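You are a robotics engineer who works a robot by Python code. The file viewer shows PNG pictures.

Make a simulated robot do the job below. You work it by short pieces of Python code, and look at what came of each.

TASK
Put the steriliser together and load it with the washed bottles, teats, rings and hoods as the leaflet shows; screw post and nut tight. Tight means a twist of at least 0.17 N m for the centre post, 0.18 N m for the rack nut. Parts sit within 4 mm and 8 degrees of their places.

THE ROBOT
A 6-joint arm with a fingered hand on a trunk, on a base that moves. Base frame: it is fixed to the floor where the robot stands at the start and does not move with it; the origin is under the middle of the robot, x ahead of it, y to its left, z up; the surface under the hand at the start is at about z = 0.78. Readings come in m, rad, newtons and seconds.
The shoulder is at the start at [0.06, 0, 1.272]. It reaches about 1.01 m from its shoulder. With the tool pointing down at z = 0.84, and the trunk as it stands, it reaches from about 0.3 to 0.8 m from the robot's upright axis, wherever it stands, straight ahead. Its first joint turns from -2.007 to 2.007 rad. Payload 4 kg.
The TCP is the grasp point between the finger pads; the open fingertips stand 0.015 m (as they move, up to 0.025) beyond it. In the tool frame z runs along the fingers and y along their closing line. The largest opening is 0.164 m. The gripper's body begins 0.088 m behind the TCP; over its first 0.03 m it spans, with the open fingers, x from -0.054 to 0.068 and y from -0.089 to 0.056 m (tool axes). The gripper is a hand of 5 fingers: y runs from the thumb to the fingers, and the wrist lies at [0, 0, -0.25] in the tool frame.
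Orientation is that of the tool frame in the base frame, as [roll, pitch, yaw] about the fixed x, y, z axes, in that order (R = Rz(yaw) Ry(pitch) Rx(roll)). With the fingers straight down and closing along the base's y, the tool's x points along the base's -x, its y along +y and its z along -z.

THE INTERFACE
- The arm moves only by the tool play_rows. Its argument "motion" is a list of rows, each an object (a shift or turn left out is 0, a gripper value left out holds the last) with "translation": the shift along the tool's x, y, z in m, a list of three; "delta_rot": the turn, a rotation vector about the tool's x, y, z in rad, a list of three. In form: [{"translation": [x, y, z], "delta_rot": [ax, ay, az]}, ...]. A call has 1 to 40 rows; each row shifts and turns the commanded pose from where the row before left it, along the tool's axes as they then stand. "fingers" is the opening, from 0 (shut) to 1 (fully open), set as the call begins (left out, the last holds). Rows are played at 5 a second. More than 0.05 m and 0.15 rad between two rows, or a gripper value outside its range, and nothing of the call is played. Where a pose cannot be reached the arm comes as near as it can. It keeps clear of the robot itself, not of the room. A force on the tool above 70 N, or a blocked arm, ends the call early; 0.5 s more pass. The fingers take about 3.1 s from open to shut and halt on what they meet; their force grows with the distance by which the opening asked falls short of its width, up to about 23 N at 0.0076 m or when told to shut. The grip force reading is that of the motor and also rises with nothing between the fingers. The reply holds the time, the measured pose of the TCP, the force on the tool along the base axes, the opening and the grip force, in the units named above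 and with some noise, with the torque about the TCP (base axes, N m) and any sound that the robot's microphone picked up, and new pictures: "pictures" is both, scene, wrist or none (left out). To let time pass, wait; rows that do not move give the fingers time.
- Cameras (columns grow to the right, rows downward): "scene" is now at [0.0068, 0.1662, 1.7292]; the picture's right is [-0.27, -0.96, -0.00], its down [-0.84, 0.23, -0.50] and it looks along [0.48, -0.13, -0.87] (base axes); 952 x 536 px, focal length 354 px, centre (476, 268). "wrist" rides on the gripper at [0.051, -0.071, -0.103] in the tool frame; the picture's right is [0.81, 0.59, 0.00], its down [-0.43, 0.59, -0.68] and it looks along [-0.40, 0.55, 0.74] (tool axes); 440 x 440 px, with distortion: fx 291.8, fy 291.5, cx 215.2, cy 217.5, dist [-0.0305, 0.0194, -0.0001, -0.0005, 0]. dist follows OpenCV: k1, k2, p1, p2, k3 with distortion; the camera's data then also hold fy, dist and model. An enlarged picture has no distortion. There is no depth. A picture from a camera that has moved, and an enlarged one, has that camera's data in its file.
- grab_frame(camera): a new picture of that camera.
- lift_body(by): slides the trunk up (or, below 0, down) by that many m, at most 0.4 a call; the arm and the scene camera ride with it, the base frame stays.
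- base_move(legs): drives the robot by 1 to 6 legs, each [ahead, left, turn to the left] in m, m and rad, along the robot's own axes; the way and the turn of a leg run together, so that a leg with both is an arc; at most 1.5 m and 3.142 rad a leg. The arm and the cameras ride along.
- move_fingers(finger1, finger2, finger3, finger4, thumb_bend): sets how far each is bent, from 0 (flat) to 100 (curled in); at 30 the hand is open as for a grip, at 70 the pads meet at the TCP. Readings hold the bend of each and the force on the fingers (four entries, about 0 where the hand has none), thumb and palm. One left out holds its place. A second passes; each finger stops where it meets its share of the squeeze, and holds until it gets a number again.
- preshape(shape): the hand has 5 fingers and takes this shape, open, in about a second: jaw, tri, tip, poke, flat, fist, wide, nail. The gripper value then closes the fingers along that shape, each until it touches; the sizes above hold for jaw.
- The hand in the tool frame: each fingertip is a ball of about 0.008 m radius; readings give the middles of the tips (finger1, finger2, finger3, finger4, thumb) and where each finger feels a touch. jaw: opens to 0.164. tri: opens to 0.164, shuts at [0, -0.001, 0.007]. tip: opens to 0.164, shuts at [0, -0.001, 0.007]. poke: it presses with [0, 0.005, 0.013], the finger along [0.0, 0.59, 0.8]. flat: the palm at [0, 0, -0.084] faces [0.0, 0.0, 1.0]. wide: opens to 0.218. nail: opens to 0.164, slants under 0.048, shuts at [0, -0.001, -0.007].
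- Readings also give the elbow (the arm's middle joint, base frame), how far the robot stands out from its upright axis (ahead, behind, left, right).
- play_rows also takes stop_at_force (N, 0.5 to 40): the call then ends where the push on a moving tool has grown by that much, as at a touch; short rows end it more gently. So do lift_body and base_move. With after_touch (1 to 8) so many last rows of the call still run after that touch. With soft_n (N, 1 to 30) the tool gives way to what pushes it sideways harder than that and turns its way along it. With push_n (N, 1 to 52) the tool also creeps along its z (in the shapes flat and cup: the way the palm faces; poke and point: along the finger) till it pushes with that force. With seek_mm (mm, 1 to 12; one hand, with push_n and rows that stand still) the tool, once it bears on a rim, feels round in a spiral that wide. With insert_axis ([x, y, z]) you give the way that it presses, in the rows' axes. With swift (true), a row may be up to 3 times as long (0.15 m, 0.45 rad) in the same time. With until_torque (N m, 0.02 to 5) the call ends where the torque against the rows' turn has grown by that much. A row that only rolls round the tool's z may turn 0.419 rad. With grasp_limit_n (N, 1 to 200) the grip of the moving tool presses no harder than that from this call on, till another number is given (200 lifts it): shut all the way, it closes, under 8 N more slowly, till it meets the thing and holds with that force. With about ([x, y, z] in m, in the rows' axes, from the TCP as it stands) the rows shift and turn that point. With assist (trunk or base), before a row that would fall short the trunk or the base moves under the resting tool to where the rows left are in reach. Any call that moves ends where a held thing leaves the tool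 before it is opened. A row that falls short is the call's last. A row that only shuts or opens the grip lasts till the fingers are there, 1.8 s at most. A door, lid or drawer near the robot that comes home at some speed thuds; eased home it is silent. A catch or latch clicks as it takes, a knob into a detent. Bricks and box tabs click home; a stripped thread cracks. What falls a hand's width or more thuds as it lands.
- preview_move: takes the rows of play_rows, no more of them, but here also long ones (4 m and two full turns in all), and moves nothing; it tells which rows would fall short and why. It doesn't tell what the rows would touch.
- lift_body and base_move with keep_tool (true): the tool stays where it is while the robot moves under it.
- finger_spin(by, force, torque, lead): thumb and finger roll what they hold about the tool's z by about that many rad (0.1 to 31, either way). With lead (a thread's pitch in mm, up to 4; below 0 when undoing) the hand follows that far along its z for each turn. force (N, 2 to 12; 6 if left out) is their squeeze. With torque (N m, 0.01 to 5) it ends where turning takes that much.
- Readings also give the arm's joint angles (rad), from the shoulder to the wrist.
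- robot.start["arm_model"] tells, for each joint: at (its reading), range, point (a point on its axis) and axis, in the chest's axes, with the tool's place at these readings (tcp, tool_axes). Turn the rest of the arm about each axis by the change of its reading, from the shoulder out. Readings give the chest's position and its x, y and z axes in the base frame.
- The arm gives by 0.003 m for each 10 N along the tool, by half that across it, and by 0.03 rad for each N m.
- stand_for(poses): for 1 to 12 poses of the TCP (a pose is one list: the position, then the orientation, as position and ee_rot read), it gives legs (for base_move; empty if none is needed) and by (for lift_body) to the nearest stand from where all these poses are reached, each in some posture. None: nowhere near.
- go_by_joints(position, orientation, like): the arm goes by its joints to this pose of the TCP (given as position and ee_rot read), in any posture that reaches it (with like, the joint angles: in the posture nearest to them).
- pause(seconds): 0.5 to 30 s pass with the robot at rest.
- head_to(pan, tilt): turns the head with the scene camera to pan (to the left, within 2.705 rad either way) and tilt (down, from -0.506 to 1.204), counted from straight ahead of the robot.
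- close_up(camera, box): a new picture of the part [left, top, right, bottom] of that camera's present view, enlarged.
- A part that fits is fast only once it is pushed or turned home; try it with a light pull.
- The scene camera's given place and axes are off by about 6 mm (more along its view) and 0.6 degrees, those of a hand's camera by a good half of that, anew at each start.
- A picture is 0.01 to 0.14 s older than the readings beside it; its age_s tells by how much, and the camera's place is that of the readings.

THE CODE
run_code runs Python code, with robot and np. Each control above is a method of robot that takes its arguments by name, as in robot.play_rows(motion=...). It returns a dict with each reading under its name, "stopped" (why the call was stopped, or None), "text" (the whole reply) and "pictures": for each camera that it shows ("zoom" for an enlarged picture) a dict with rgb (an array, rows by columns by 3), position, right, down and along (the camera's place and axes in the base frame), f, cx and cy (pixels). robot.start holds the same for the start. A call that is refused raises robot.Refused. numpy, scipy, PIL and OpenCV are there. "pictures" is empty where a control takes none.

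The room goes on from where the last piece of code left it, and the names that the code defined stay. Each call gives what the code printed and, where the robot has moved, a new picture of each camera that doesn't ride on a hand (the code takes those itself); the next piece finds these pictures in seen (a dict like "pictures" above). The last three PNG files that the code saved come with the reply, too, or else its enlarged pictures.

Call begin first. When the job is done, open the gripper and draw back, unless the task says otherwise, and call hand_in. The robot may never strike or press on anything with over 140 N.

Request:
begin()

```text
The code runs in /workdir/runs/start0.
time: 0.0
position: [0.1787, -0.4099, 1.1134]
ee_rot: [3.141, 0.002, -3.141]
wrist_force: [-0.8, -0.5, -0.7]
wrist_torque: [-0.03, -0.01, 0.0]
opening: 0.1641
finger_force: 0.0
shape: jaw
bend: [30.0, 30.0, 30.0, 30.0, 30.0]
finger forces: [0.1, 0.1, 0.1, 0.0, 0.1, 0.1]
fingertips: [[0.0852, -0.0284, 0.007], [0.0529, 0.0725, 0.0069], [-0.053, 0.0722, 0.0074], [-0.0849, -0.0284, 0.0062], [0.0003, -0.0897, 0.0076]]
joint angles: [1.29, 0.187, 0.0, 2.136, 0.0, 0.82, -2.861]
elbow: [0.091, -0.0998, 1.6126]
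trunk travel left (down, up): [-0.8, 0.19]
robot x, y, heading: [0.0023, -0.0019, 0.002]
stands out: [0.308, 0.308, 0.308, 0.508]
chest position: [0.0006, -0.0005, 1.2725]
chest axes: [[1.0, 0.0, -0.0001], [0.0, 1.0, 0.0005], [0.0001, -0.0005, 1.0]]
head pan, tilt: [-0.269, 1.052]
at 0 s; pictures: scene
```

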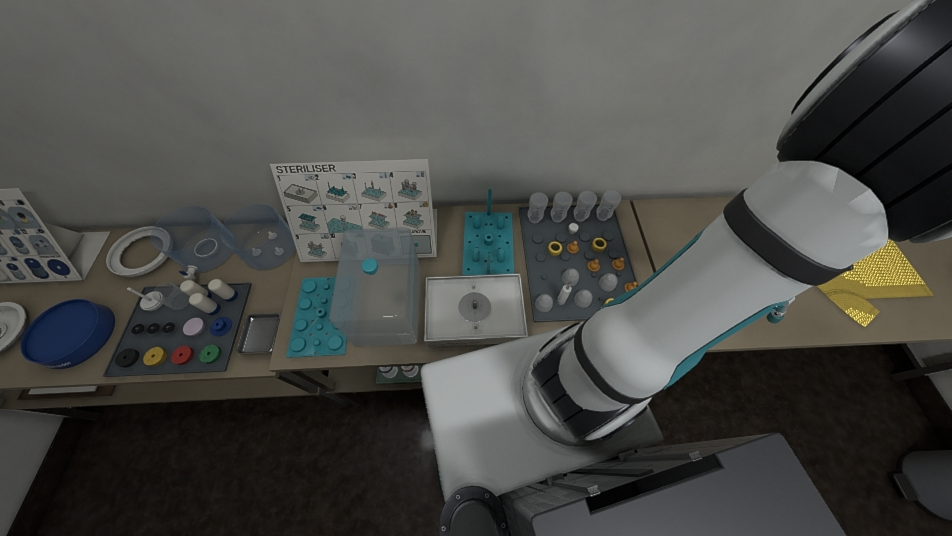

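```python
import os, json
from PIL import Image
print(robot.start.keys())
print(robot.start['arm_model'])
def save(p,name):
    Image.fromarray(np.asarray(p['rgb']).astype(np.uint8)).save(name)
r=robot.close_up(camera='scene',box=[265,150,445,270]); save(r['pictures']['zoom'],'a.png'); print(r['text']); print({k:(v if k!='rgb' else v.shape) for k,v in r['pictures']['zoom'].items()})
r=robot.close_up(camera='scene',box=[510,180,670,330]); save(r['pictures']['zoom'],'b.png')
r=robot.close_up(camera='scene',box=[275,180,535,370]); save(r['pictures']['zoom'],'c.png')
```

```text
dict_keys(['stopped', 'text', 'time', 'position', 'ee_rot', 'wrist_force', 'wrist_torque', 'opening', 'finger_force', 'shape', 'bend', 'finger forces', 'fingertips', 'joint angles', 'elbow', 'trunk travel left (down, up)', 'robot x, y, heading', 'stands out', 'chest position', 'chest axes', 'head pan, tilt', 'pictures', 'arm_model'])
{'at': [1.28997, 0.18658, 0.0, 2.13541, -0.00017, 0.81961, -2.86059], 'range': [[-1.95477, 1.95477], [-0.31416, 2.70526], [0.0, 0.0], [0.03491, 2.56563], [-2.86234, 2.86234], [-1.41372, 1.41372], [-3.00197, 3.00197]], 'point': [[0.0599, 0.0006, -0.0997], [0.0599, 0.0006, 0.0003], [0.0654, -0.0182, 0.1043], [0.0887, -0.0989, 0.3398], [0.1222, -0.2153, 0.28], [0.1779, -0.4084, 0.0925], [0.1779, -0.4084, 0.0225]], 'axis': [[0.0001, -0.0005, -1.0], [0.9608, 0.2772, -0.0001], [0.0, 0.0, 0.0], [0.9608, 0.2772, -0.0001], [0.2026, -0.7026, -0.6821], [0.9608, 0.2773, -0.0002], [0.0, -0.0005, -1.0]], 'slides': [False, False, False, False, False, False, False], 'tcp': [0.1779, -0.4085, -0.1575], 'tool_axes': [[-1.0, 0.0, 0.0], [0.0, 1.0, -0.0005], [0.0, -0.0005, -1.0]]}
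4.47 times; it has an f, cx and cy of its own
{'position': array([0.0068, 0.1662, 1.7292]), 'right': array([-2.659e-01, -9.640e-01, -5.000e-04]), 'down': array([-0.8373,  0.2312, -0.4954]), 'along': array([ 0.4777, -0.1313, -0.8687]), 'f': 1579.5, 'cx': 1016.5, 'cy': 527.1, 'age_s': 0.024, 'rgb': (536, 952, 3)}
at 0 s; pictures: a.png, b.png, c.png
```

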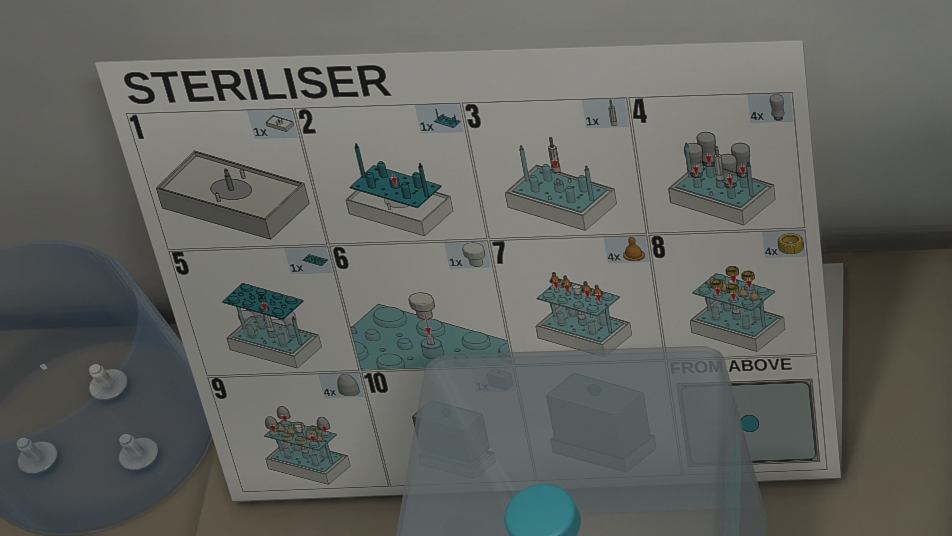

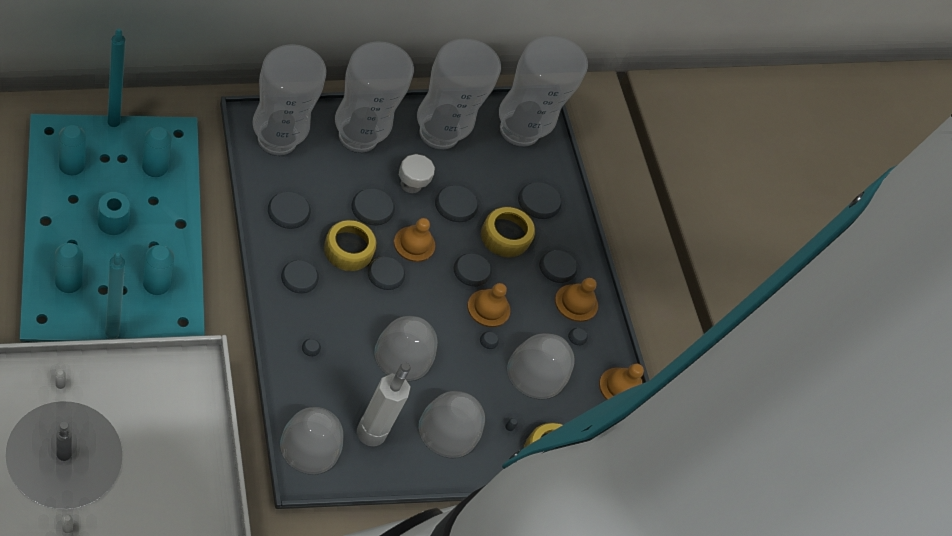

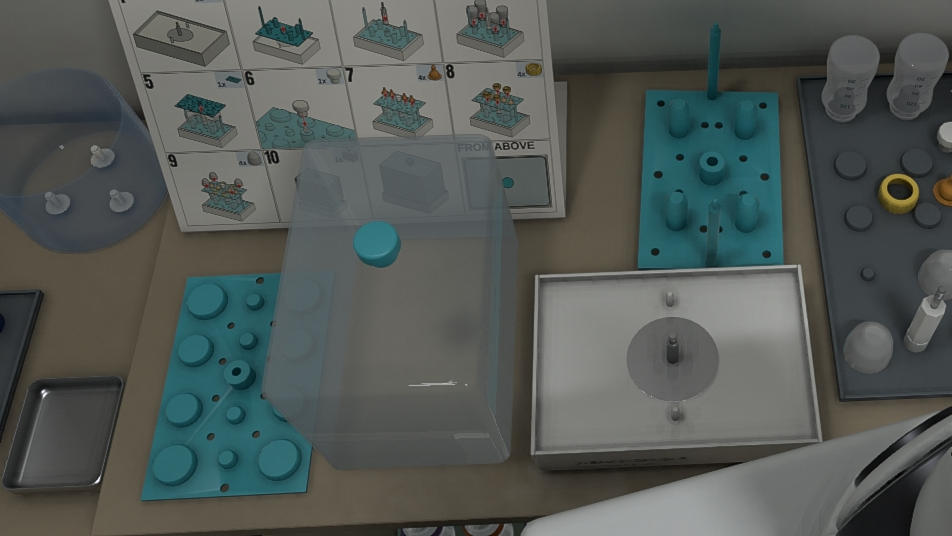

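```python
def zoom(box,name=None,cam='scene'):
    r=robot.close_up(camera=cam,box=box); p=r['pictures']['zoom']
    if name: save(p,name)
    return p
zoom([278,172,368,212],'a.png');zoom([345,170,435,210],'b.png');zoom([285,200,375,240],'c.png')
```

```text
at 0 s; pictures: a.png, b.png, c.png
```

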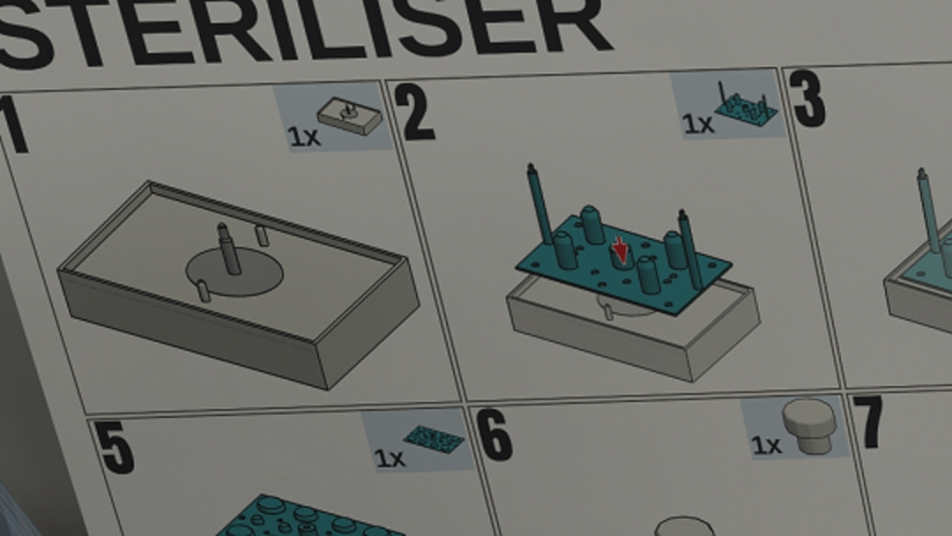

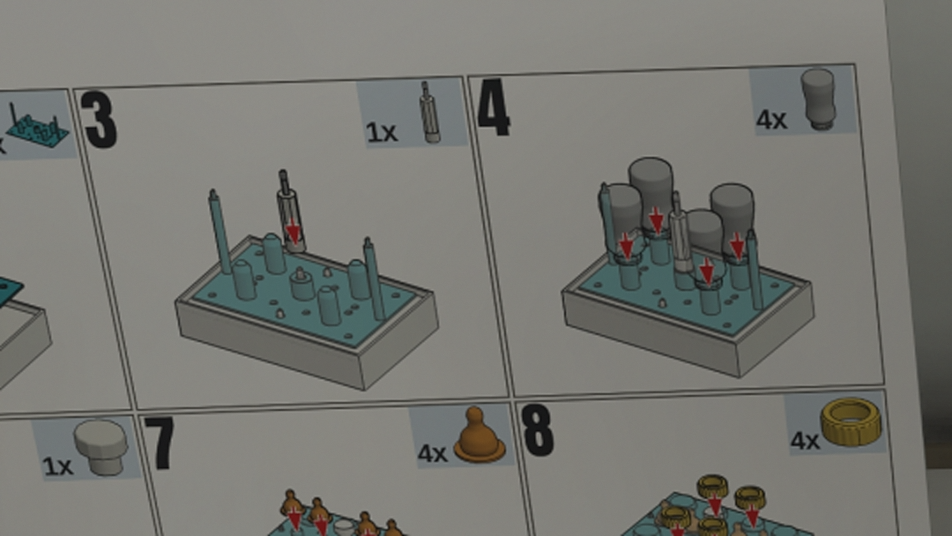

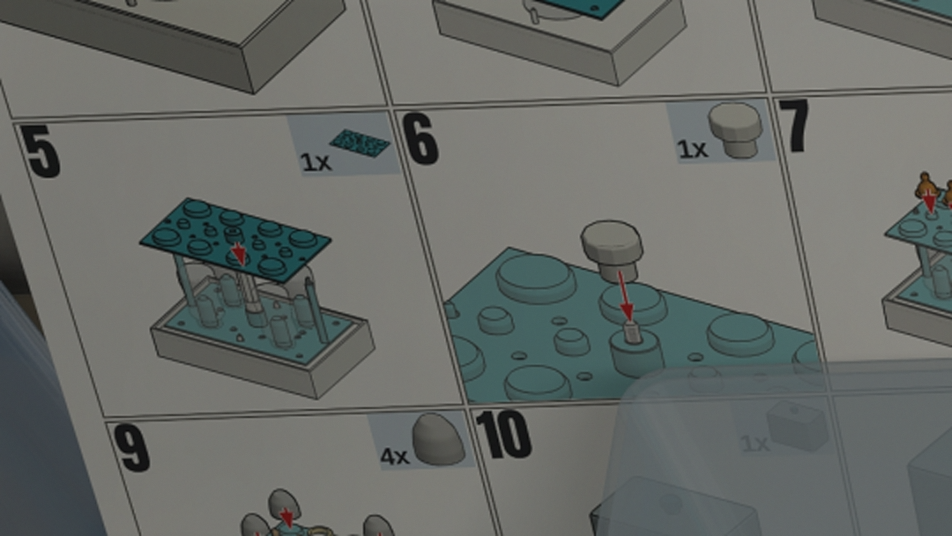

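```python
zoom([350,197,440,237],'a.png');zoom([290,225,380,265],'b.png');zoom([355,222,445,262],'c.png')
```

```text
at 0 s; pictures: a.png, b.png, c.png
```

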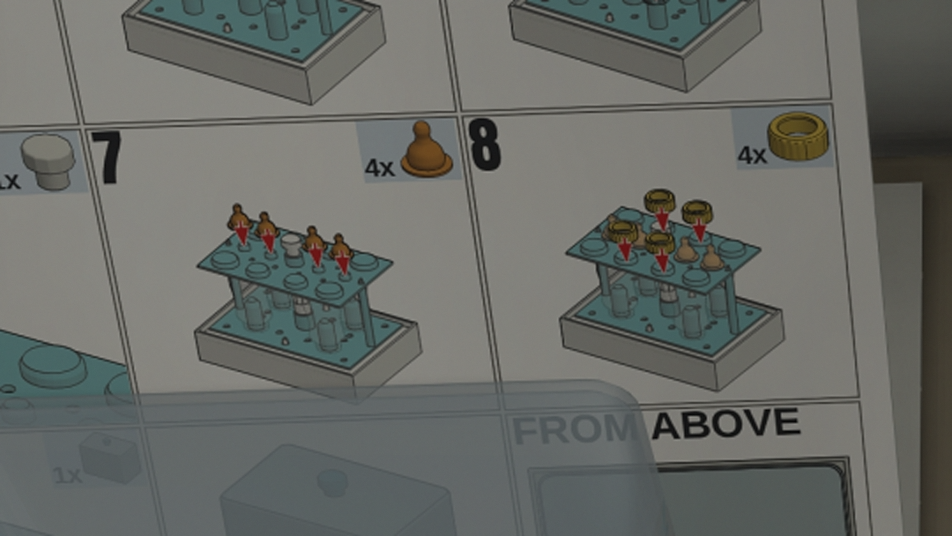

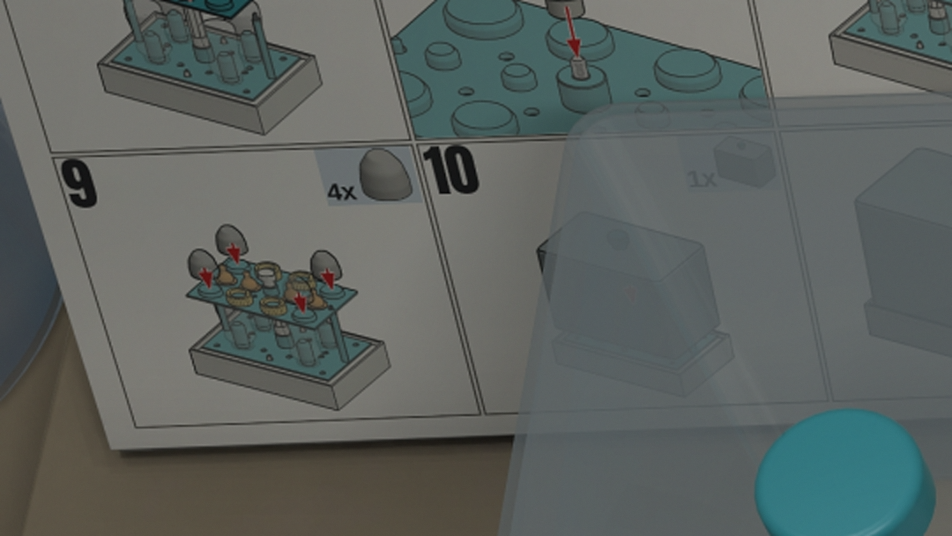

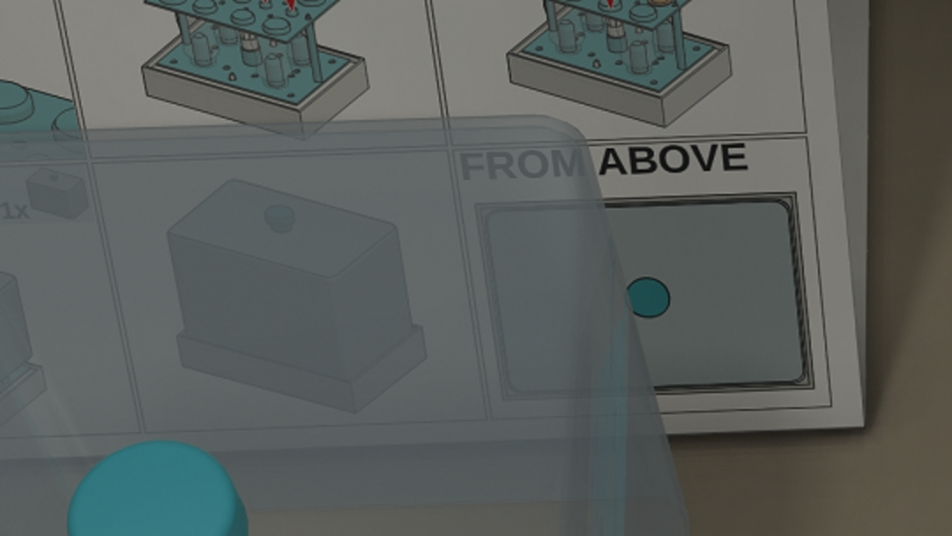

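```python
import cv2
from scipy.spatial.transform import Rotation as Rot
np.set_printoptions(precision=4,suppress=True,linewidth=160)
def ray(p,u,v):
    if 'dist' in p and p['dist'] is not None:
        K=np.array([[p['f'],0,p['cx']],[0,p.get('fy',p['f']),p['cy']],[0,0,1.]])
        x,y=cv2.undistortPoints(np.array([[[u,v]]],float),K,np.array(p['dist'],float))[0,0]
    else:
        x=(u-p['cx'])/p['f']; y=(v-p['cy'])/p['f']
    return np.array(p['along'])+x*np.array(p['right'])+y*np.array(p['down'])
def onz(p,u,v,z):
    d=ray(p,u,v); o=np.array(p['position']); return o+d*(z-o[2])/d[2]
def proj(p,X):
    X=np.atleast_2d(X)-np.array(p['position'])
    c=np.stack([X@np.array(p['right']),X@np.array(p['down']),X@np.array(p['along'])],1)
    if 'dist' in p and p['dist'] is not None:
        K=np.array([[p['f'],0,p['cx']],[0,p.get('fy',p['f']),p['cy']],[0,0,1.]])
        return cv2.projectPoints(c,np.zeros(3),np.zeros(3),K,np.array(p['dist'],float))[0][:,0]
    return np.stack([p['cx']+p['f']*c[:,0]/c[:,2],p['cy']+p['f']*c[:,1]/c[:,2]],1)
def tri(obs):
    A=np.zeros((3,3));b=np.zeros(3);L=[]
    for p,u,v in obs:
        d=ray(p,u,v);d/=np.linalg.norm(d);M=np.eye(3)-np.outer(d,d);A+=M;b+=M@p['position'];L.append((M,np.array(p['position'])))
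    X=np.linalg.solve(A,b); return X,[round(float(np.linalg.norm(M@(X-o))),4) for M,o in L]
S0=robot.start['pictures']['scene']
for n,(u,v,z) in dict(base=(475,307,.83),rack=(488,240,.79),up=(321,313,.79),lid=(369,266,.98),b1=(536,218,.79),b4=(603,216,.79),post=(561,303,.79),edgeL=(275,370,.78),edgeR=(940,340,.78),wallL=(440,207,.78),wallR=(720,197,.78)).items(): print(n,onz(S0,u,v,z))
r=robot.grab_frame(camera='wrist'); print(r.keys()); W=r['pictures']['wrist']; print({k:v for k,v in W.items() if k!='rgb'}); save(W,'a.png')
```

```text
base [0.3828 0.0658 0.83  ]
rack [ 0.6125 -0.0402  0.79  ]
up [0.4985 0.4895 0.79  ]
lid [0.4939 0.3039 0.98  ]
b1 [ 0.6547 -0.219   0.79  ]
b4 [ 0.603  -0.4373  0.79  ]
post [ 0.3454 -0.1819  0.79  ]
edgeL [0.3703 0.6199 0.78  ]
edgeR [-0.034  -1.1538  0.78  ]
wallL [0.7936 0.0777 0.78  ]
wallR [ 0.5771 -0.8735  0.78  ]
dict_keys(['stopped', 'text', 'taken', 'pictures'])
{'position': array([ 0.1267, -0.4788,  1.2185]), 'right': array([-0.8089,  0.5879,  0.0001]), 'down': array([0.433 , 0.5957, 0.6765]), 'along': array([ 0.3977,  0.5473, -0.7364]), 'f': 291.8, 'cx': 215.2, 'cy': 217.5, 'fy': 291.5, 'dist': array([-0.0305,  0.0194, -0.0001, -0.0005,  0.    ]), 'model': 'radial', 'age_s': 0.031}
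at 0 s; pictures: a.png
```

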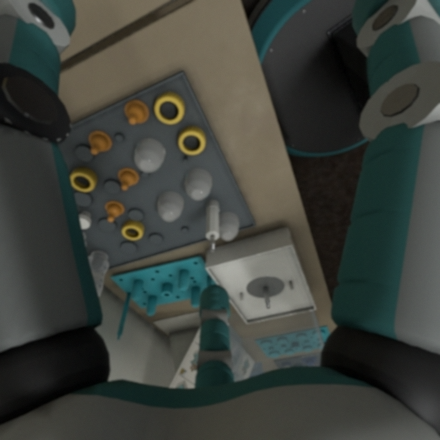

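```python
ST={'r':robot.start}
D0=np.diag([-1.,1,-1])
def Rz(a): return Rot.from_euler('z',a).as_matrix()
def RD(psi_deg): return Rz(np.radians(psi_deg))@D0
def pose(r=None):
    r=r or ST['r']; return np.array(r['position'],float),Rot.from_euler('xyz',r['ee_rot']).as_matrix()
def upd(r):
    if 'position' in r: ST['r']=r
    if r.get('stopped'): print('STOPPED:',r['stopped'])
    return r
def psi_of(R): M=R@D0.T; return np.degrees(np.arctan2(M[1,0]-M[0,1],M[0,0]+M[1,1]))
def show(r=None,tag=''):
    r=r or ST['r']; p,R=pose(r)
    print(tag,'t',r['time'],'p',p,'psi %.1f'%psi_of(R),'z',R[:,2],'F',r['wrist_force'],'T',r['wrist_torque'],'op',r['opening'],'ff',r['finger_force'],r['finger forces'])
def mkrows(p0,R0,p1,R1,step=0.03,astep=0.12,ease=True):
    rv=Rot.from_matrix(R0.T@R1).as_rotvec(); d=np.array(p1)-p0
    n=max(1,int(np.ceil(max(np.linalg.norm(d)/step,np.linalg.norm(rv)/astep))))
    w=np.ones(n)
    if ease and n>=3: w=np.r_[0.35,0.7,np.ones(n-2),0.7,0.35]
    w=w/w.sum()
    rows=[];R=R0.copy()
    for k in w:
        rows.append({'translation':(R.T@d*k).tolist(),'delta_rot':(rv*k).tolist()}); R=R@Rot.from_rotvec(rv*k).as_matrix()
    return rows
def play(rows,**k):
    r=None
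    for i in range(0,len(rows),40):
        r=upd(robot.play_rows(motion=rows[i:i+40],**k))
        if r['stopped']: break
    return r
def goto(p1,R1=None,step=0.03,astep=0.12,**k):
    p0,R0=pose()
    if R1 is None: R1=R0
    elif np.isscalar(R1): R1=RD(R1)
    return play(mkrows(p0,R0,p1,R1,step,astep),**k)
def still(n=2,**k): return play([{'translation':[0,0,0],'delta_rot':[0,0,0]}]*n,**k)
def prev(p1,R1):
    p0,R0=pose()
    if np.isscalar(R1): R1=RD(R1)
    return robot.preview_move(motion=mkrows(p0,R0,p1,R1,0.2,0.5,False))['text']
print(prev([0.42,-0.15,1.12],-90))
print(robot.stand_for(poses=[[0.38,0.066,1.25,np.pi,0,np.pi/2],[0.38,0.066,0.85,np.pi,0,np.pi/2],[0.5,0.49,0.8,np.pi,0,np.pi/2],[0.6,-0.43,0.88,np.pi,0,np.pi/2]])['text'])
```

```text
every row is in reach
fingertips at the last pose, as now bent (base frame): [[0.392, -0.064, 1.113], [0.492, -0.096, 1.113], [0.492, -0.202, 1.113], [0.391, -0.234, 1.113], [0.329, -0.149, 1.113]]
legs: []
by: 0.0
at 0 s; pictures: scene
```

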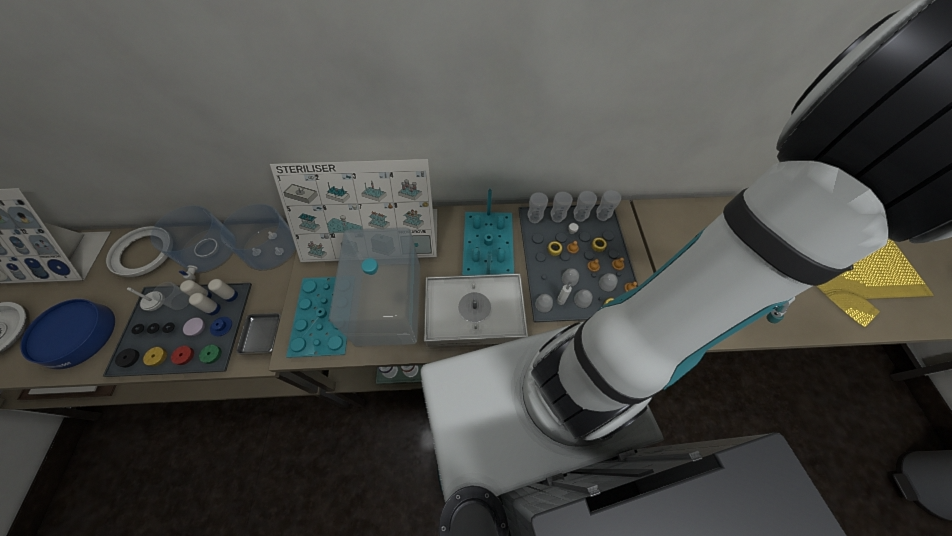

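```python
REF={}
REF['rack']=zoom([410,187,569,277],'a.png')
REF['base']=zoom([398,262,557,352],'b.png')
REF['up']=zoom([250,272,409,362],'c.png')
REF['bot']=zoom([495,185,654,275]); REF['mat']=zoom([505,240,664,330]); REF['lid']=zoom([260,220,490,350])
```

```text
at 0 s; pictures: a.png, b.png, c.png
```

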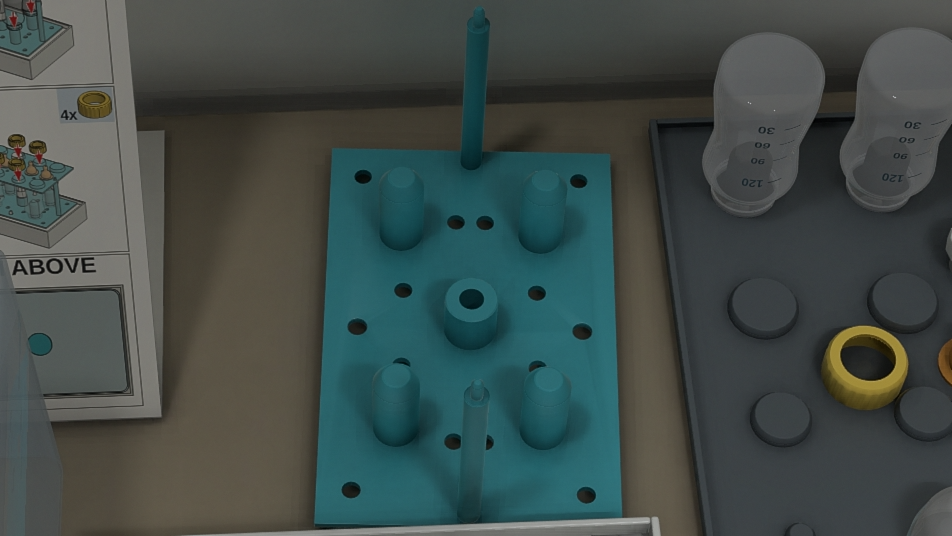

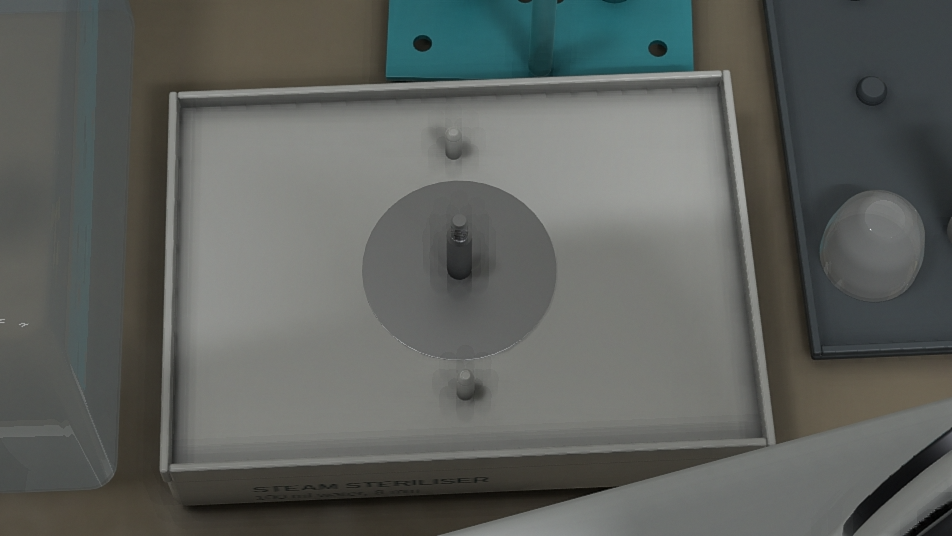

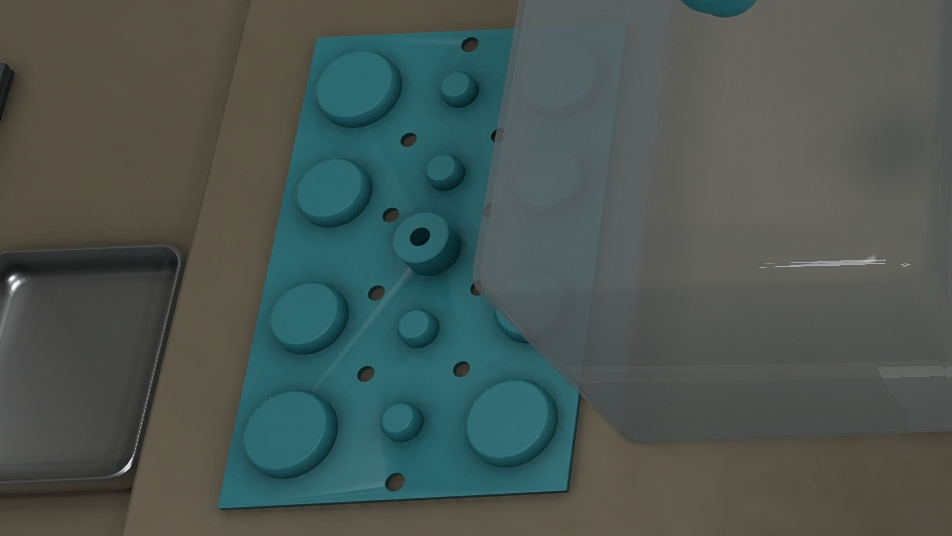

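```python
r=goto([0.40,-0.22,1.13],-60); show()
print(r['text'])
def wshot(name=None,box=None):
    if box is None: p=robot.grab_frame(camera='wrist')['pictures']['wrist']
    else: p=zoom(box,None,'wrist')
    if name: save(p,name)
    return p
ims=[]
for sh in ['jaw','tri','tip','nail']:
    r=upd(robot.preshape(shape=sh))
    row=[]
    for f in [1,0.5,0.25,0.1]:
        r=still(3,fingers=f); r=still(3)
        print(sh,f,r['opening'],r['bend'],r['fingertips'])
        row.append(wshot()['rgb'])
    ims.append(np.hstack(row))
Image.fromarray(np.vstack(ims)).save('a.png')
```

```text
t 3.0 p [ 0.4003 -0.2179  1.129 ] psi -60.0 z [-0.     -0.0012 -1.    ] F [-0.2, -1.0, 0.1] T [0.0, -0.03, 0.0] op 0.1641 ff 0.1 [0.0, 0.1, 0.0, 0.0, 0.1, 0.0]
time: 3.0
position: [0.4003, -0.2179, 1.129]
ee_rot: [-3.141, 0.001, 2.094]
wrist_force: [-0.2, -1.0, 0.1]
wrist_torque: [0.0, -0.03, 0.0]
opening: 0.1641
finger_force: 0.1
shape: jaw
bend: [30.0, 30.0, 30.0, 30.0, 30.0]
finger forces: [0.0, 0.1, 0.0, 0.0, 0.1, 0.0]
fingertips: [[0.0852, -0.0284, 0.007], [0.0529, 0.0725, 0.0069], [-0.053, 0.0722, 0.0074], [-0.0849, -0.0284, 0.0062], [0.0003, -0.0897, 0.0076]]
joint angles: [0.571, 0.105, 0.0, 2.192, -0.002, 0.843, -1.093]
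elbow: [0.1239, -0.0406, 1.6174]
joints allow a turn about the tool's z of: [4.014, -1.92]
trunk travel left (down, up): [-0.8, 0.19]
robot x, y, heading: [0.0023, -0.0019, 0.002]
stands out: [0.5, 0.308, 0.308, 0.317]
chest position: [0.0003, 0.0011, 1.2709]
chest axes: [[1.0, 0.0, -0.0007], [0.0, 1.0, -0.0001], [0.0007, 0.0001, 1.0]]
head pan, tilt: [-0.269, 1.052]
jaw 1 0.1641 [30.0, 30.0, 30.0, 30.0, 30.0] [[0.0852, -0.0284, 0.007], [0.0529, 0.0725, 0.0069], [-0.053, 0.0722, 0.0074], [-0.0849, -0.0284, 0.0062], [0.0003, -0.0897, 0.0076]]
jaw 0.5 0.0817 [50.0, 50.0, 50.0, 50.0, 50.0] [[0.0456, -0.0143, 0.0062], [0.0284, 0.0389, 0.0055], [-0.0298, 0.039, 0.0055], [-0.0471, -0.0151, 0.0061], [0.0005, -0.0487, 0.0079]]
jaw 0.25 0.0399 [60.0, 60.0, 60.0, 60.0, 61.0] [[0.0267, -0.0087, 0.0066], [0.017, 0.0222, 0.0068], [-0.0172, 0.0227, 0.0055], [-0.0263, -0.0087, 0.0073], [0.001, -0.0282, 0.0067]]
jaw 0.1 0.0151 [66.0, 66.0, 66.0, 66.0, 66.0] [[0.0149, -0.0059, 0.0067], [0.0094, 0.0125, 0.007], [-0.0093, 0.013, 0.0071], [-0.0146, -0.0049, 0.0074], [0.0008, -0.0158, 0.007]]
tri 1 0.1629 [0.0, 30.0, 30.0, 0.0, 30.0] [[0.113, -0.0374, -0.0117], [0.0535, 0.073, 0.0082], [-0.053, 0.0732, 0.0074], [-0.111, -0.0357, -0.011], [0.0003, -0.0898, 0.0059]]
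tri 0.5 0.0815 [0.0, 50.0, 50.0, 0.0, 50.0] [[0.113, -0.0374, -0.0117], [0.0286, 0.0395, 0.0073], [-0.0286, 0.0389, 0.0075], [-0.1113, -0.0363, -0.009], [0.0005, -0.0489, 0.0067]]
tri 0.25 0.0429 [0.0, 60.0, 60.0, 0.0, 59.0] [[0.113, -0.0374, -0.0117], [0.0168, 0.0229, 0.006], [-0.0166, 0.023, 0.0059], [-0.1113, -0.0363, -0.009], [0.0002, -0.0288, 0.0058]]
tri 0.1 0.0162 [0.0, 66.0, 66.0, 0.0, 66.0] [[0.1123, -0.0361, -0.011], [0.0101, 0.013, 0.0073], [-0.0098, 0.0126, 0.0065], [-0.1112, -0.0363, -0.0093], [-0.0003, -0.0156, 0.0073]]
tip 1 0.164 [0.0, 30.0, 30.0, 0.0, 30.0] [[0.1123, -0.0361, -0.011], [0.0528, 0.0729, 0.0074], [-0.0524, 0.0726, 0.0072], [-0.1112, -0.0363, -0.0093], [0.0001, -0.0902, 0.0075]]
tip 0.5 0.0807 [0.0, 50.0, 50.0, 0.0, 50.0] [[0.1125, -0.0372, -0.0111], [0.0292, 0.039, 0.0067], [-0.0293, 0.0387, 0.0076], [-0.1129, -0.0371, -0.0111], [0.0002, -0.0482, 0.0073]]
tip 0.25 0.0409 [0.0, 60.0, 60.0, 0.0, 60.0] [[0.1125, -0.0372, -0.0111], [0.0172, 0.0236, 0.0071], [-0.0178, 0.0222, 0.0066], [-0.1131, -0.0362, -0.0115], [-0.0003, -0.0283, 0.0075]]
tip 0.1 0.0152 [0.0, 66.0, 66.0, 0.0, 66.0] [[0.1131, -0.0366, -0.0106], [0.0104, 0.013, 0.0066], [-0.0094, 0.0132, 0.0074], [-0.112, -0.037, -0.01], [-0.0001, -0.0169, 0.0074]]
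nail 1 0.1637 [0.0, 30.0, 30.0, 0.0, 30.0] [[0.1131, -0.0366, -0.0106], [0.0538, 0.0725, 0.0073], [-0.0529, 0.073, 0.0061], [-0.112, -0.037, -0.01], [0.0006, -0.0898, 0.0062]]
nail 0.5 0.0811 [0.0, 50.0, 50.0, 0.0, 50.0] [[0.1109, -0.0358, -0.0092], [0.0281, 0.0396, 0.0064], [-0.0279, 0.0384, 0.0068], [-0.112, -0.037, -0.01], [0.0005, -0.0486, 0.0069]]
nail 0.25 0.0396 [0.0, 65.0, 65.0, 0.0, 54.0] [[0.1118, -0.0356, -0.0109], [0.0155, 0.0229, -0.0072], [-0.0167, 0.023, -0.0071], [-0.1117, -0.0355, -0.0102], [0.0, -0.0283, -0.0068]]
nail 0.1 0.0167 [10.0, 72.0, 72.0, 0.0, 60.0] [[0.1069, -0.0348, -0.0051], [0.0088, 0.0124, -0.0073], [-0.0092, 0.0123, -0.0062], [-0.1126, -0.0366, -0.0096], [0.0003, -0.0161, -0.008]]
at 47 s; pictures: scene, a.png
```

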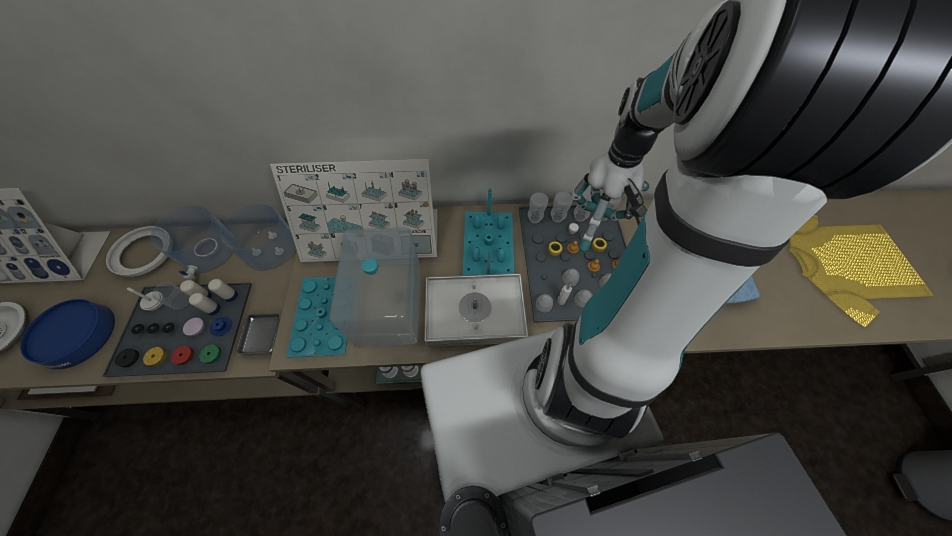

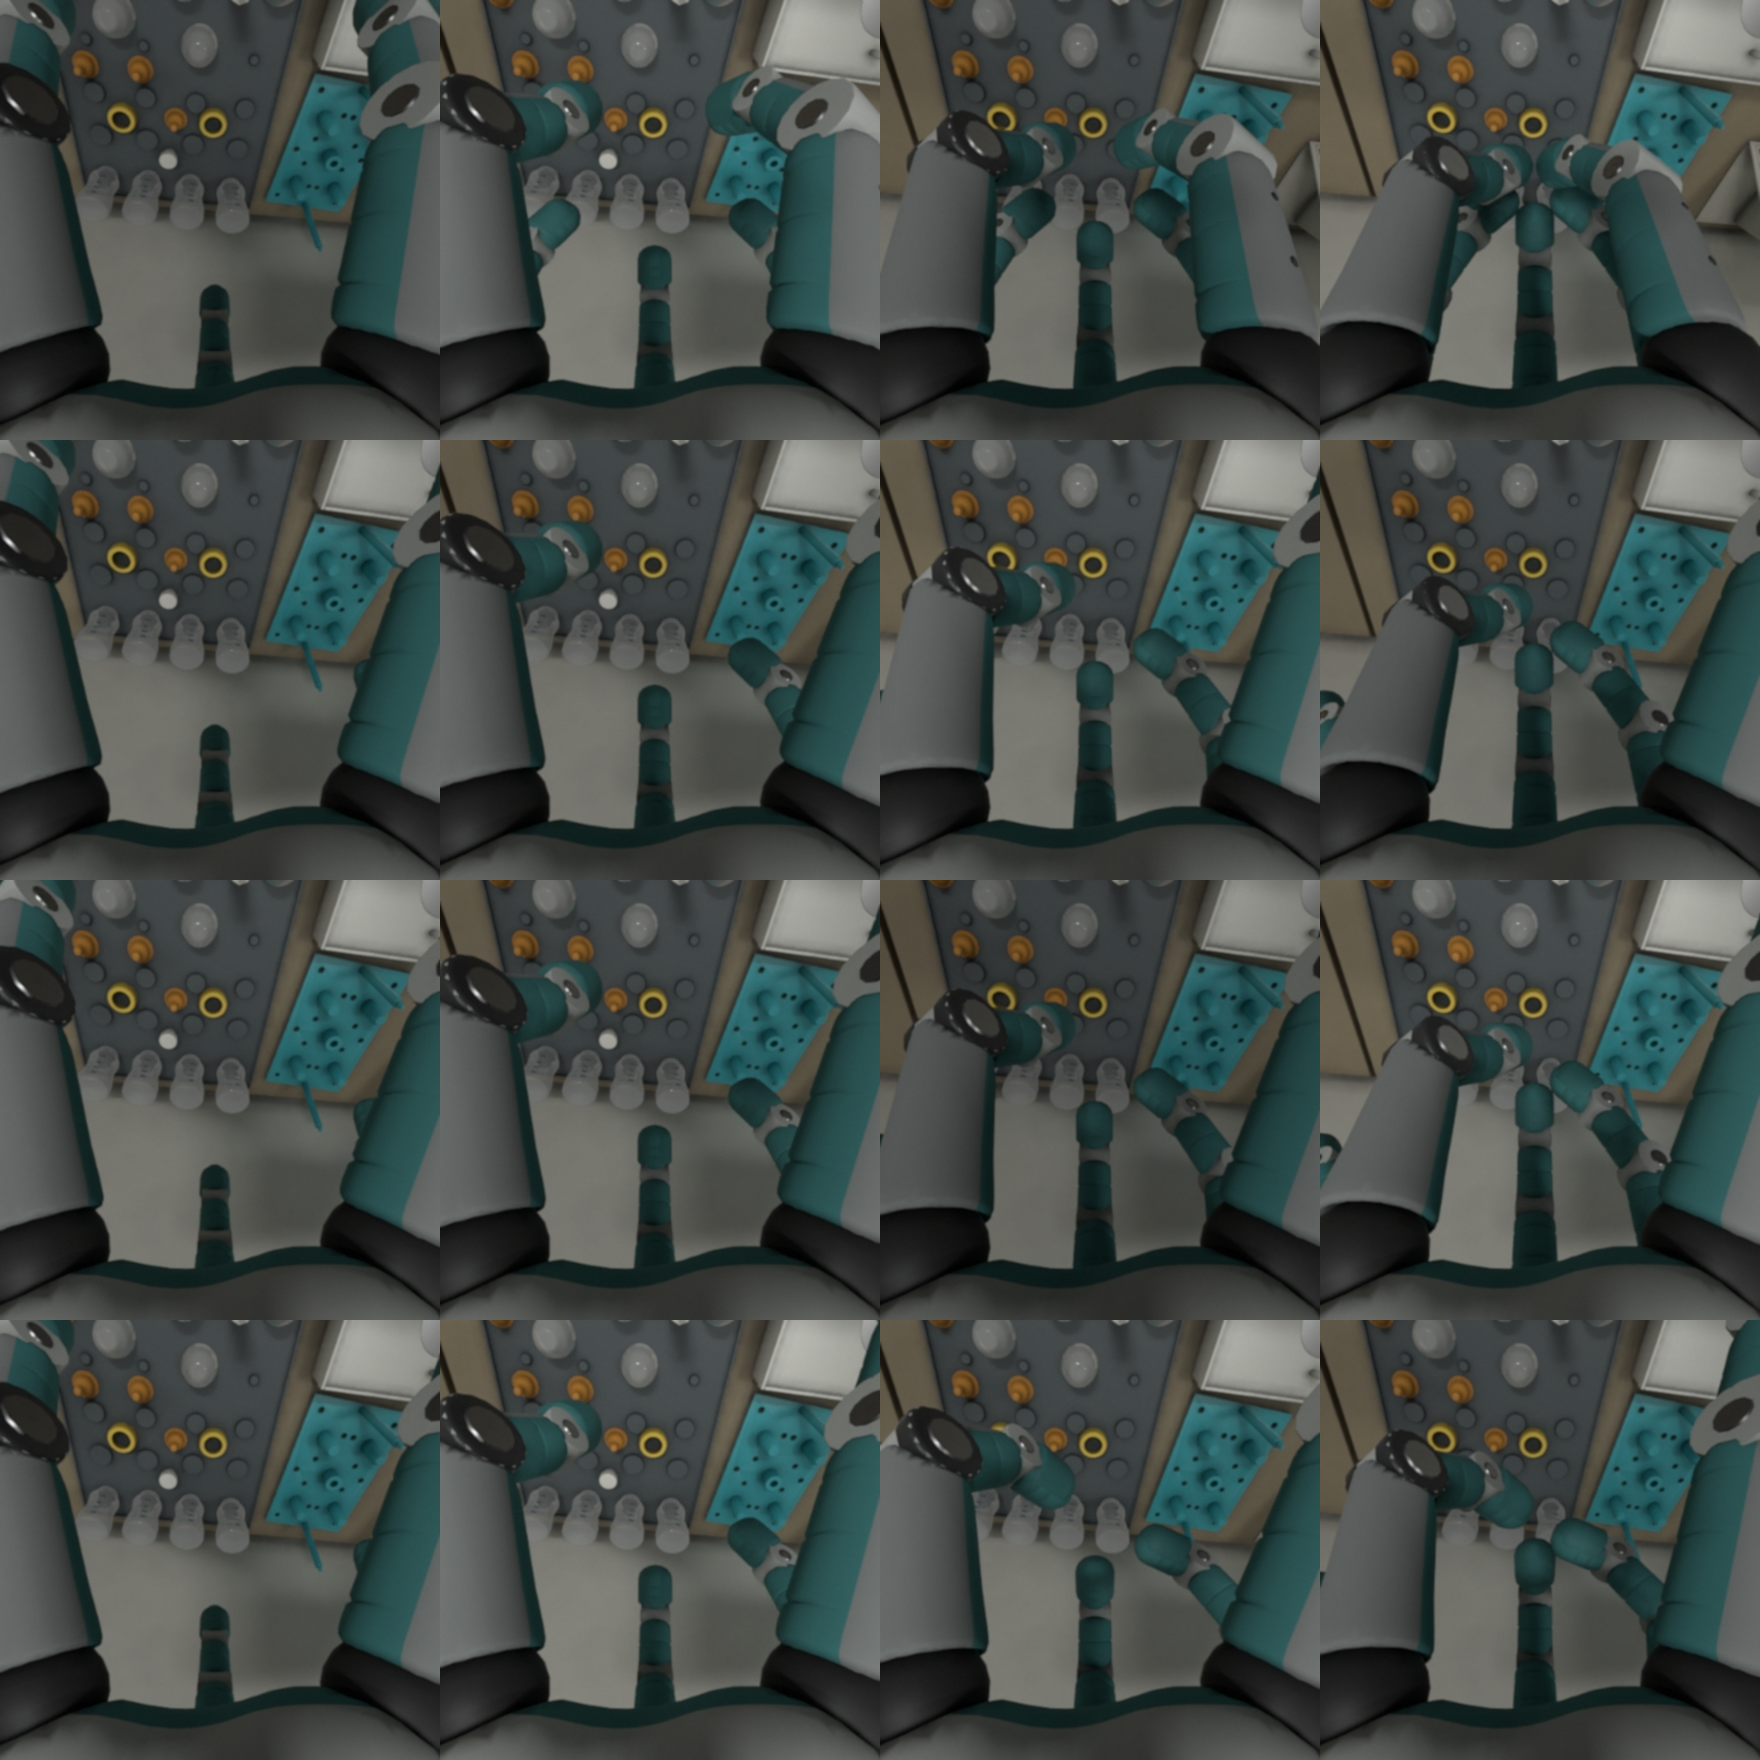

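```python
r=upd(robot.preshape(shape='tri')); still(2,fingers=1)
CAMP=np.array([0.051,-0.071,-0.103])
def viewpose(P,psi,ztcp,elev=66):
    R=RD(psi); h=ztcp+0.103-P[2]; az=np.radians(54+psi)
    c=np.array(P,float)+np.array([-np.cos(az)*h/np.tan(np.radians(elev)),-np.sin(az)*h/np.tan(np.radians(elev)),h])
    return c-R@CAMP
def avgpose(n=4):
    ps=[];Rs=[]
    for i in range(n):
        r=still(1); p,R=pose(r); ps.append(p);Rs.append(R)
    return np.mean(ps,0),Rot.from_matrix(Rs).mean().as_matrix(),np.std(ps,0)
RK=np.array([0.6125,-0.0402,0.785])
p=viewpose(RK,-60,1.0); print(p)
goto([p[0],p[1],1.1],-60); goto(p,-60); show()
print(avgpose(8))
for i in range(4):
    w=wshot(); print(w['position'],w['along'])
save(w,'a.png')
z=wshot('b.png',[95,0,335,240]); print({k:v for k,v in z.items() if k!='rgb'},z['rgb'].shape)
z=wshot('c.png',[175,80,255,160])
```

```text
[ 0.5587 -0.0341  1.    ]
 t 52.9 p [ 0.5594 -0.0332  1.0004] psi -60.0 z [-0.0017 -0.0022 -1.    ] F [0.4, 0.7, -0.2] T [0.0, 0.01, 0.01] op 0.1637 ff 0.1 [0.1, 0.1, 0.0, 0.1, 0.0, 0.0]
(array([ 0.5592, -0.0331,  1.    ]), array([[-0.4997,  0.8662, -0.0017],
       [ 0.8662,  0.4997, -0.0022],
       [-0.001 , -0.0026, -1.    ]]), array([0., 0., 0.]))
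[ 0.4737 -0.0234  1.1056] [ 0.6719 -0.0745 -0.7369]
[ 0.4737 -0.0234  1.1056] [ 0.6719 -0.0745 -0.7369]
[ 0.4737 -0.0234  1.1056] [ 0.6719 -0.0745 -0.7369]
[ 0.4737 -0.0234  1.1056] [ 0.6719 -0.0745 -0.7369]
{'position': array([ 0.4737, -0.0234,  1.1056]), 'right': array([ 0.1054,  0.9944, -0.0044]), 'down': array([ 0.7331, -0.0747,  0.676 ]), 'along': array([ 0.6719, -0.0745, -0.7369]), 'f': 528.1, 'cx': 220.0, 'cy': 398.8, 'age_s': 0.05} (440, 440, 3)
at 55 s; pictures: scene, a.png, b.png, c.png
```

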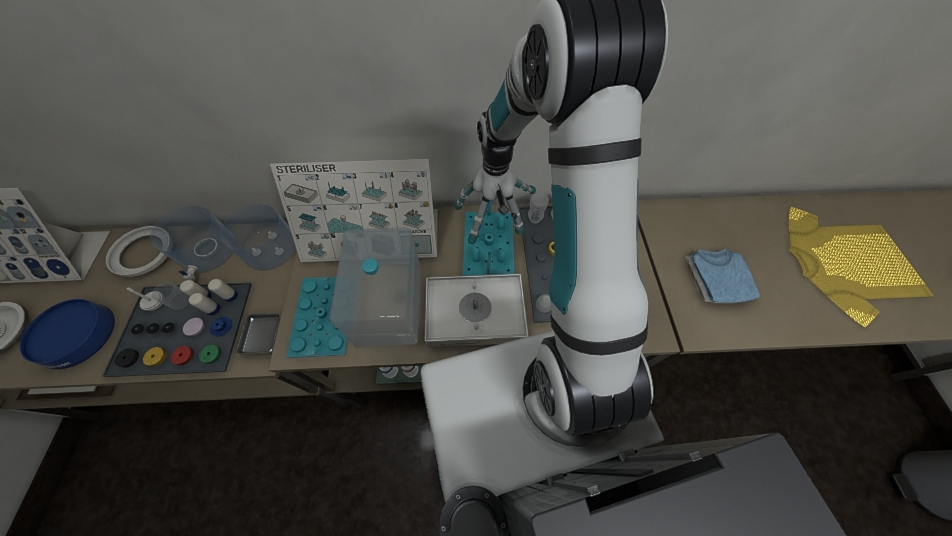

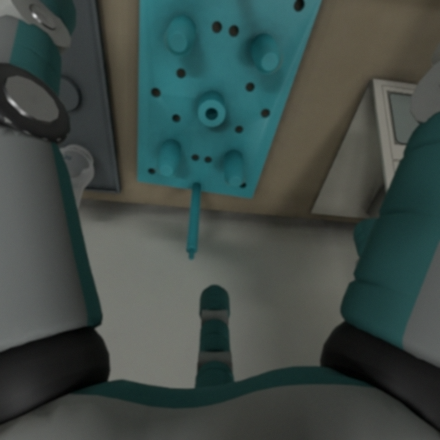

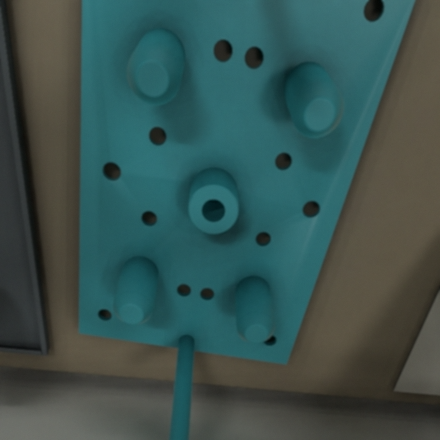

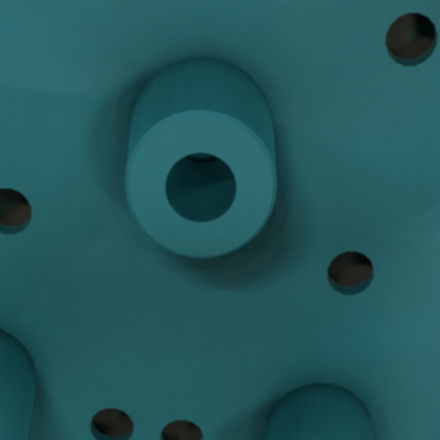

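```python
from scipy import ndimage as ndi
from scipy.optimize import least_squares
import pickle
def rectify(p,C,half,res=0.0002):
    # top view of the plane z=C[2]; rows: -x, cols: -y  (up = +x, left = +y)
    n=int(round(2*half/res))+1; a=np.linspace(half,-half,n)
    X,Y=np.meshgrid(C[0]+a,C[1]+a,indexing='ij')
    uv=proj(p,np.stack([X.ravel(),Y.ravel(),np.full(X.size,C[2])],1)).reshape(n,n,2).astype(np.float32)
    return cv2.remap(np.asarray(p['rgb']).astype(np.uint8),uv[...,0]-0.0,uv[...,1]-0.0,cv2.INTER_CUBIC),a
def findhole(p,C,r0=0.005,half=0.016,thr=0.78,ch=1):
    im,a=rectify(p,C,half,0.0001); g=ndi.gaussian_filter(im[...,ch].astype(float),1.5)
    med=np.median(g); m=g<thr*med; m=ndi.binary_opening(ndi.binary_fill_holes(m),iterations=3)
    lab,n=ndi.label(m); best=None
    for i in range(1,n+1):
        k=lab==i; A=k.sum()*1e-8; r=np.sqrt(A/np.pi)
        if not 0.7*r0<r<1.35*r0: continue
        ii,jj=np.nonzero(k)
        if ii.min()==0 or jj.min()==0 or ii.max()==len(a)-1 or jj.max()==len(a)-1: continue
        e=k&~ndi.binary_erosion(k); ei,ej=np.nonzero(e); d=np.hypot(ei-ii.mean(),ej-jj.mean())*1e-4
        c=np.array([C[0]+half-ii.mean()*1e-4,C[1]+half-jj.mean()*1e-4,C[2]])
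        dist=np.linalg.norm(c-C)
        if d.std()<0.05*r0 and (best is None or dist<best[0]): best=(dist,c,r,d.std())
    return best
HP=[(363,177),(578,181),(455,222),(485,223),(403,290),(537,293),(357,326),(582,331),(351,490),(586,495),(453,441)]
H0=np.array([onz(REF['rack'],u,v,0.784) for u,v in HP]); print(H0)
for h in H0: print(findhole(REF['rack'],h))
def zoomat(P,size=74,cam='wrist',base=None):
    base=base or robot.grab_frame(camera=cam)['pictures'][cam]
    u,v=proj(base,P)[0]; Hh,Ww=base['rgb'].shape[:2]
    sx=size/2*(Ww/Hh); sy=size/2
    if not(0<u<Ww and 0<v<Hh): return None
    u=np.clip(u,sx,Ww-sx); v=np.clip(v,sy,Hh-sy)
    return zoom([int(u-sx),int(v-sy),int(u+sx),int(v+sy)],None,cam)
b=wshot()
for i,h in enumerate(H0):
    z=zoomat(h,74,base=b)
    if z is not None: print(i,findhole(z,h,half=0.02))
```

```text
[[ 0.7223 -0.0116  0.784 ]
 [ 0.6874 -0.1275  0.784 ]
 [ 0.6784 -0.0528  0.784 ]
 [ 0.6733 -0.0687  0.784 ]
 [ 0.6419 -0.0126  0.784 ]
 [ 0.6205 -0.0825  0.784 ]
 [ 0.6257  0.0176  0.784 ]
 [ 0.5903 -0.0984  0.784 ]
 [ 0.5283  0.0467  0.784 ]
 [ 0.4933 -0.0692  0.784 ]
 [ 0.5426 -0.0122  0.784 ]]
(np.float64(0.0005282589116464905), array([ 0.7229, -0.0116,  0.784 ]), np.float64(0.005022554975315394), np.float64(4.975263533226667e-05))
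(np.float64(0.00030525384225942975), array([ 0.6876, -0.1277,  0.784 ]), np.float64(0.00496582992888986), np.float64(5.610693041078985e-05))
(np.float64(0.00029371572486777144), array([ 0.6785, -0.0531,  0.784 ]), np.float64(0.0050070037583204744), np.float64(5.450876505244882e-05))
(np.float64(0.0004286051992694571), array([ 0.6737, -0.0686,  0.784 ]), np.float64(0.0049821486253033434), np.float64(5.1914306172810464e-05))
(np.float64(0.00015992545954166877), array([ 0.642 , -0.0126,  0.784 ]), np.float64(0.004994910297401297), np.float64(4.5071443522359324e-05))
(np.float64(0.0003963491473677081), array([ 0.6209, -0.0822,  0.784 ]), np.float64(0.004983745621409783), np.float64(4.75924340312507e-05))
(np.float64(0.00021938429634686064), array([0.6255, 0.0177, 0.784 ]), np.float64(0.0054247349223433446), np.float64(6.059726090637501e-05))
(np.float64(8.886727110946503e-05), array([ 0.5903, -0.0984,  0.784 ]), np.float64(0.005398265469586137), np.float64(6.126272224851522e-05))
(np.float64(0.0003637853488662748), array([0.5287, 0.0468, 0.784 ]), np.float64(0.004982468065474563), np.float64(4.135231004838658e-05))
(np.float64(0.0001949003620674788), array([ 0.4935, -0.0692,  0.784 ]), np.float64(0.004989490575042132), np.float64(4.330041615390181e-05))
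None
0 None
1 (np.float64(0.011303511898082826), array([ 0.6764, -0.1301,  0.784 ]), np.float64(0.005053198894726358), np.float64(3.973821730643066e-05))
2 (np.float64(0.011508121766040911), array([ 0.667 , -0.0544,  0.784 ]), np.float64(0.005057606395690497), np.float64(4.221907432258175e-05))
3 (np.float64(0.011123360274304312), array([ 0.6623, -0.0702,  0.784 ]), np.float64(0.005049733159502932), np.float64(3.4016800095522924e-05))
4 (np.float64(0.011735524253597234), array([ 0.6302, -0.0134,  0.784 ]), np.float64(0.0050623244598363105), np.float64(3.9151756503222206e-05))
5 (np.float64(0.011662973612121659), array([ 0.609 , -0.0841,  0.784 ]), np.float64(0.004998095624105635), np.float64(4.268478727356663e-05))
6 (np.float64(0.012203619271902924), array([0.6135, 0.0172, 0.784 ]), np.float64(0.00543440808553536), np.float64(5.6693849099293366e-05))
7 (np.float64(0.012273309065268204), array([ 0.5783, -0.1005,  0.784 ]), np.float64(0.005375219843774083), np.float64(6.0725932621182706e-05))
8 None
10 (np.float64(0.012788662550716595), array([ 0.5298, -0.013 ,  0.784 ]), np.float64(0.005029521513526495), np.float64(3.708598425277235e-05))
at 55 s; pictures: 102_zoom.png, 103_zoom.png, 104_zoom.png
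```

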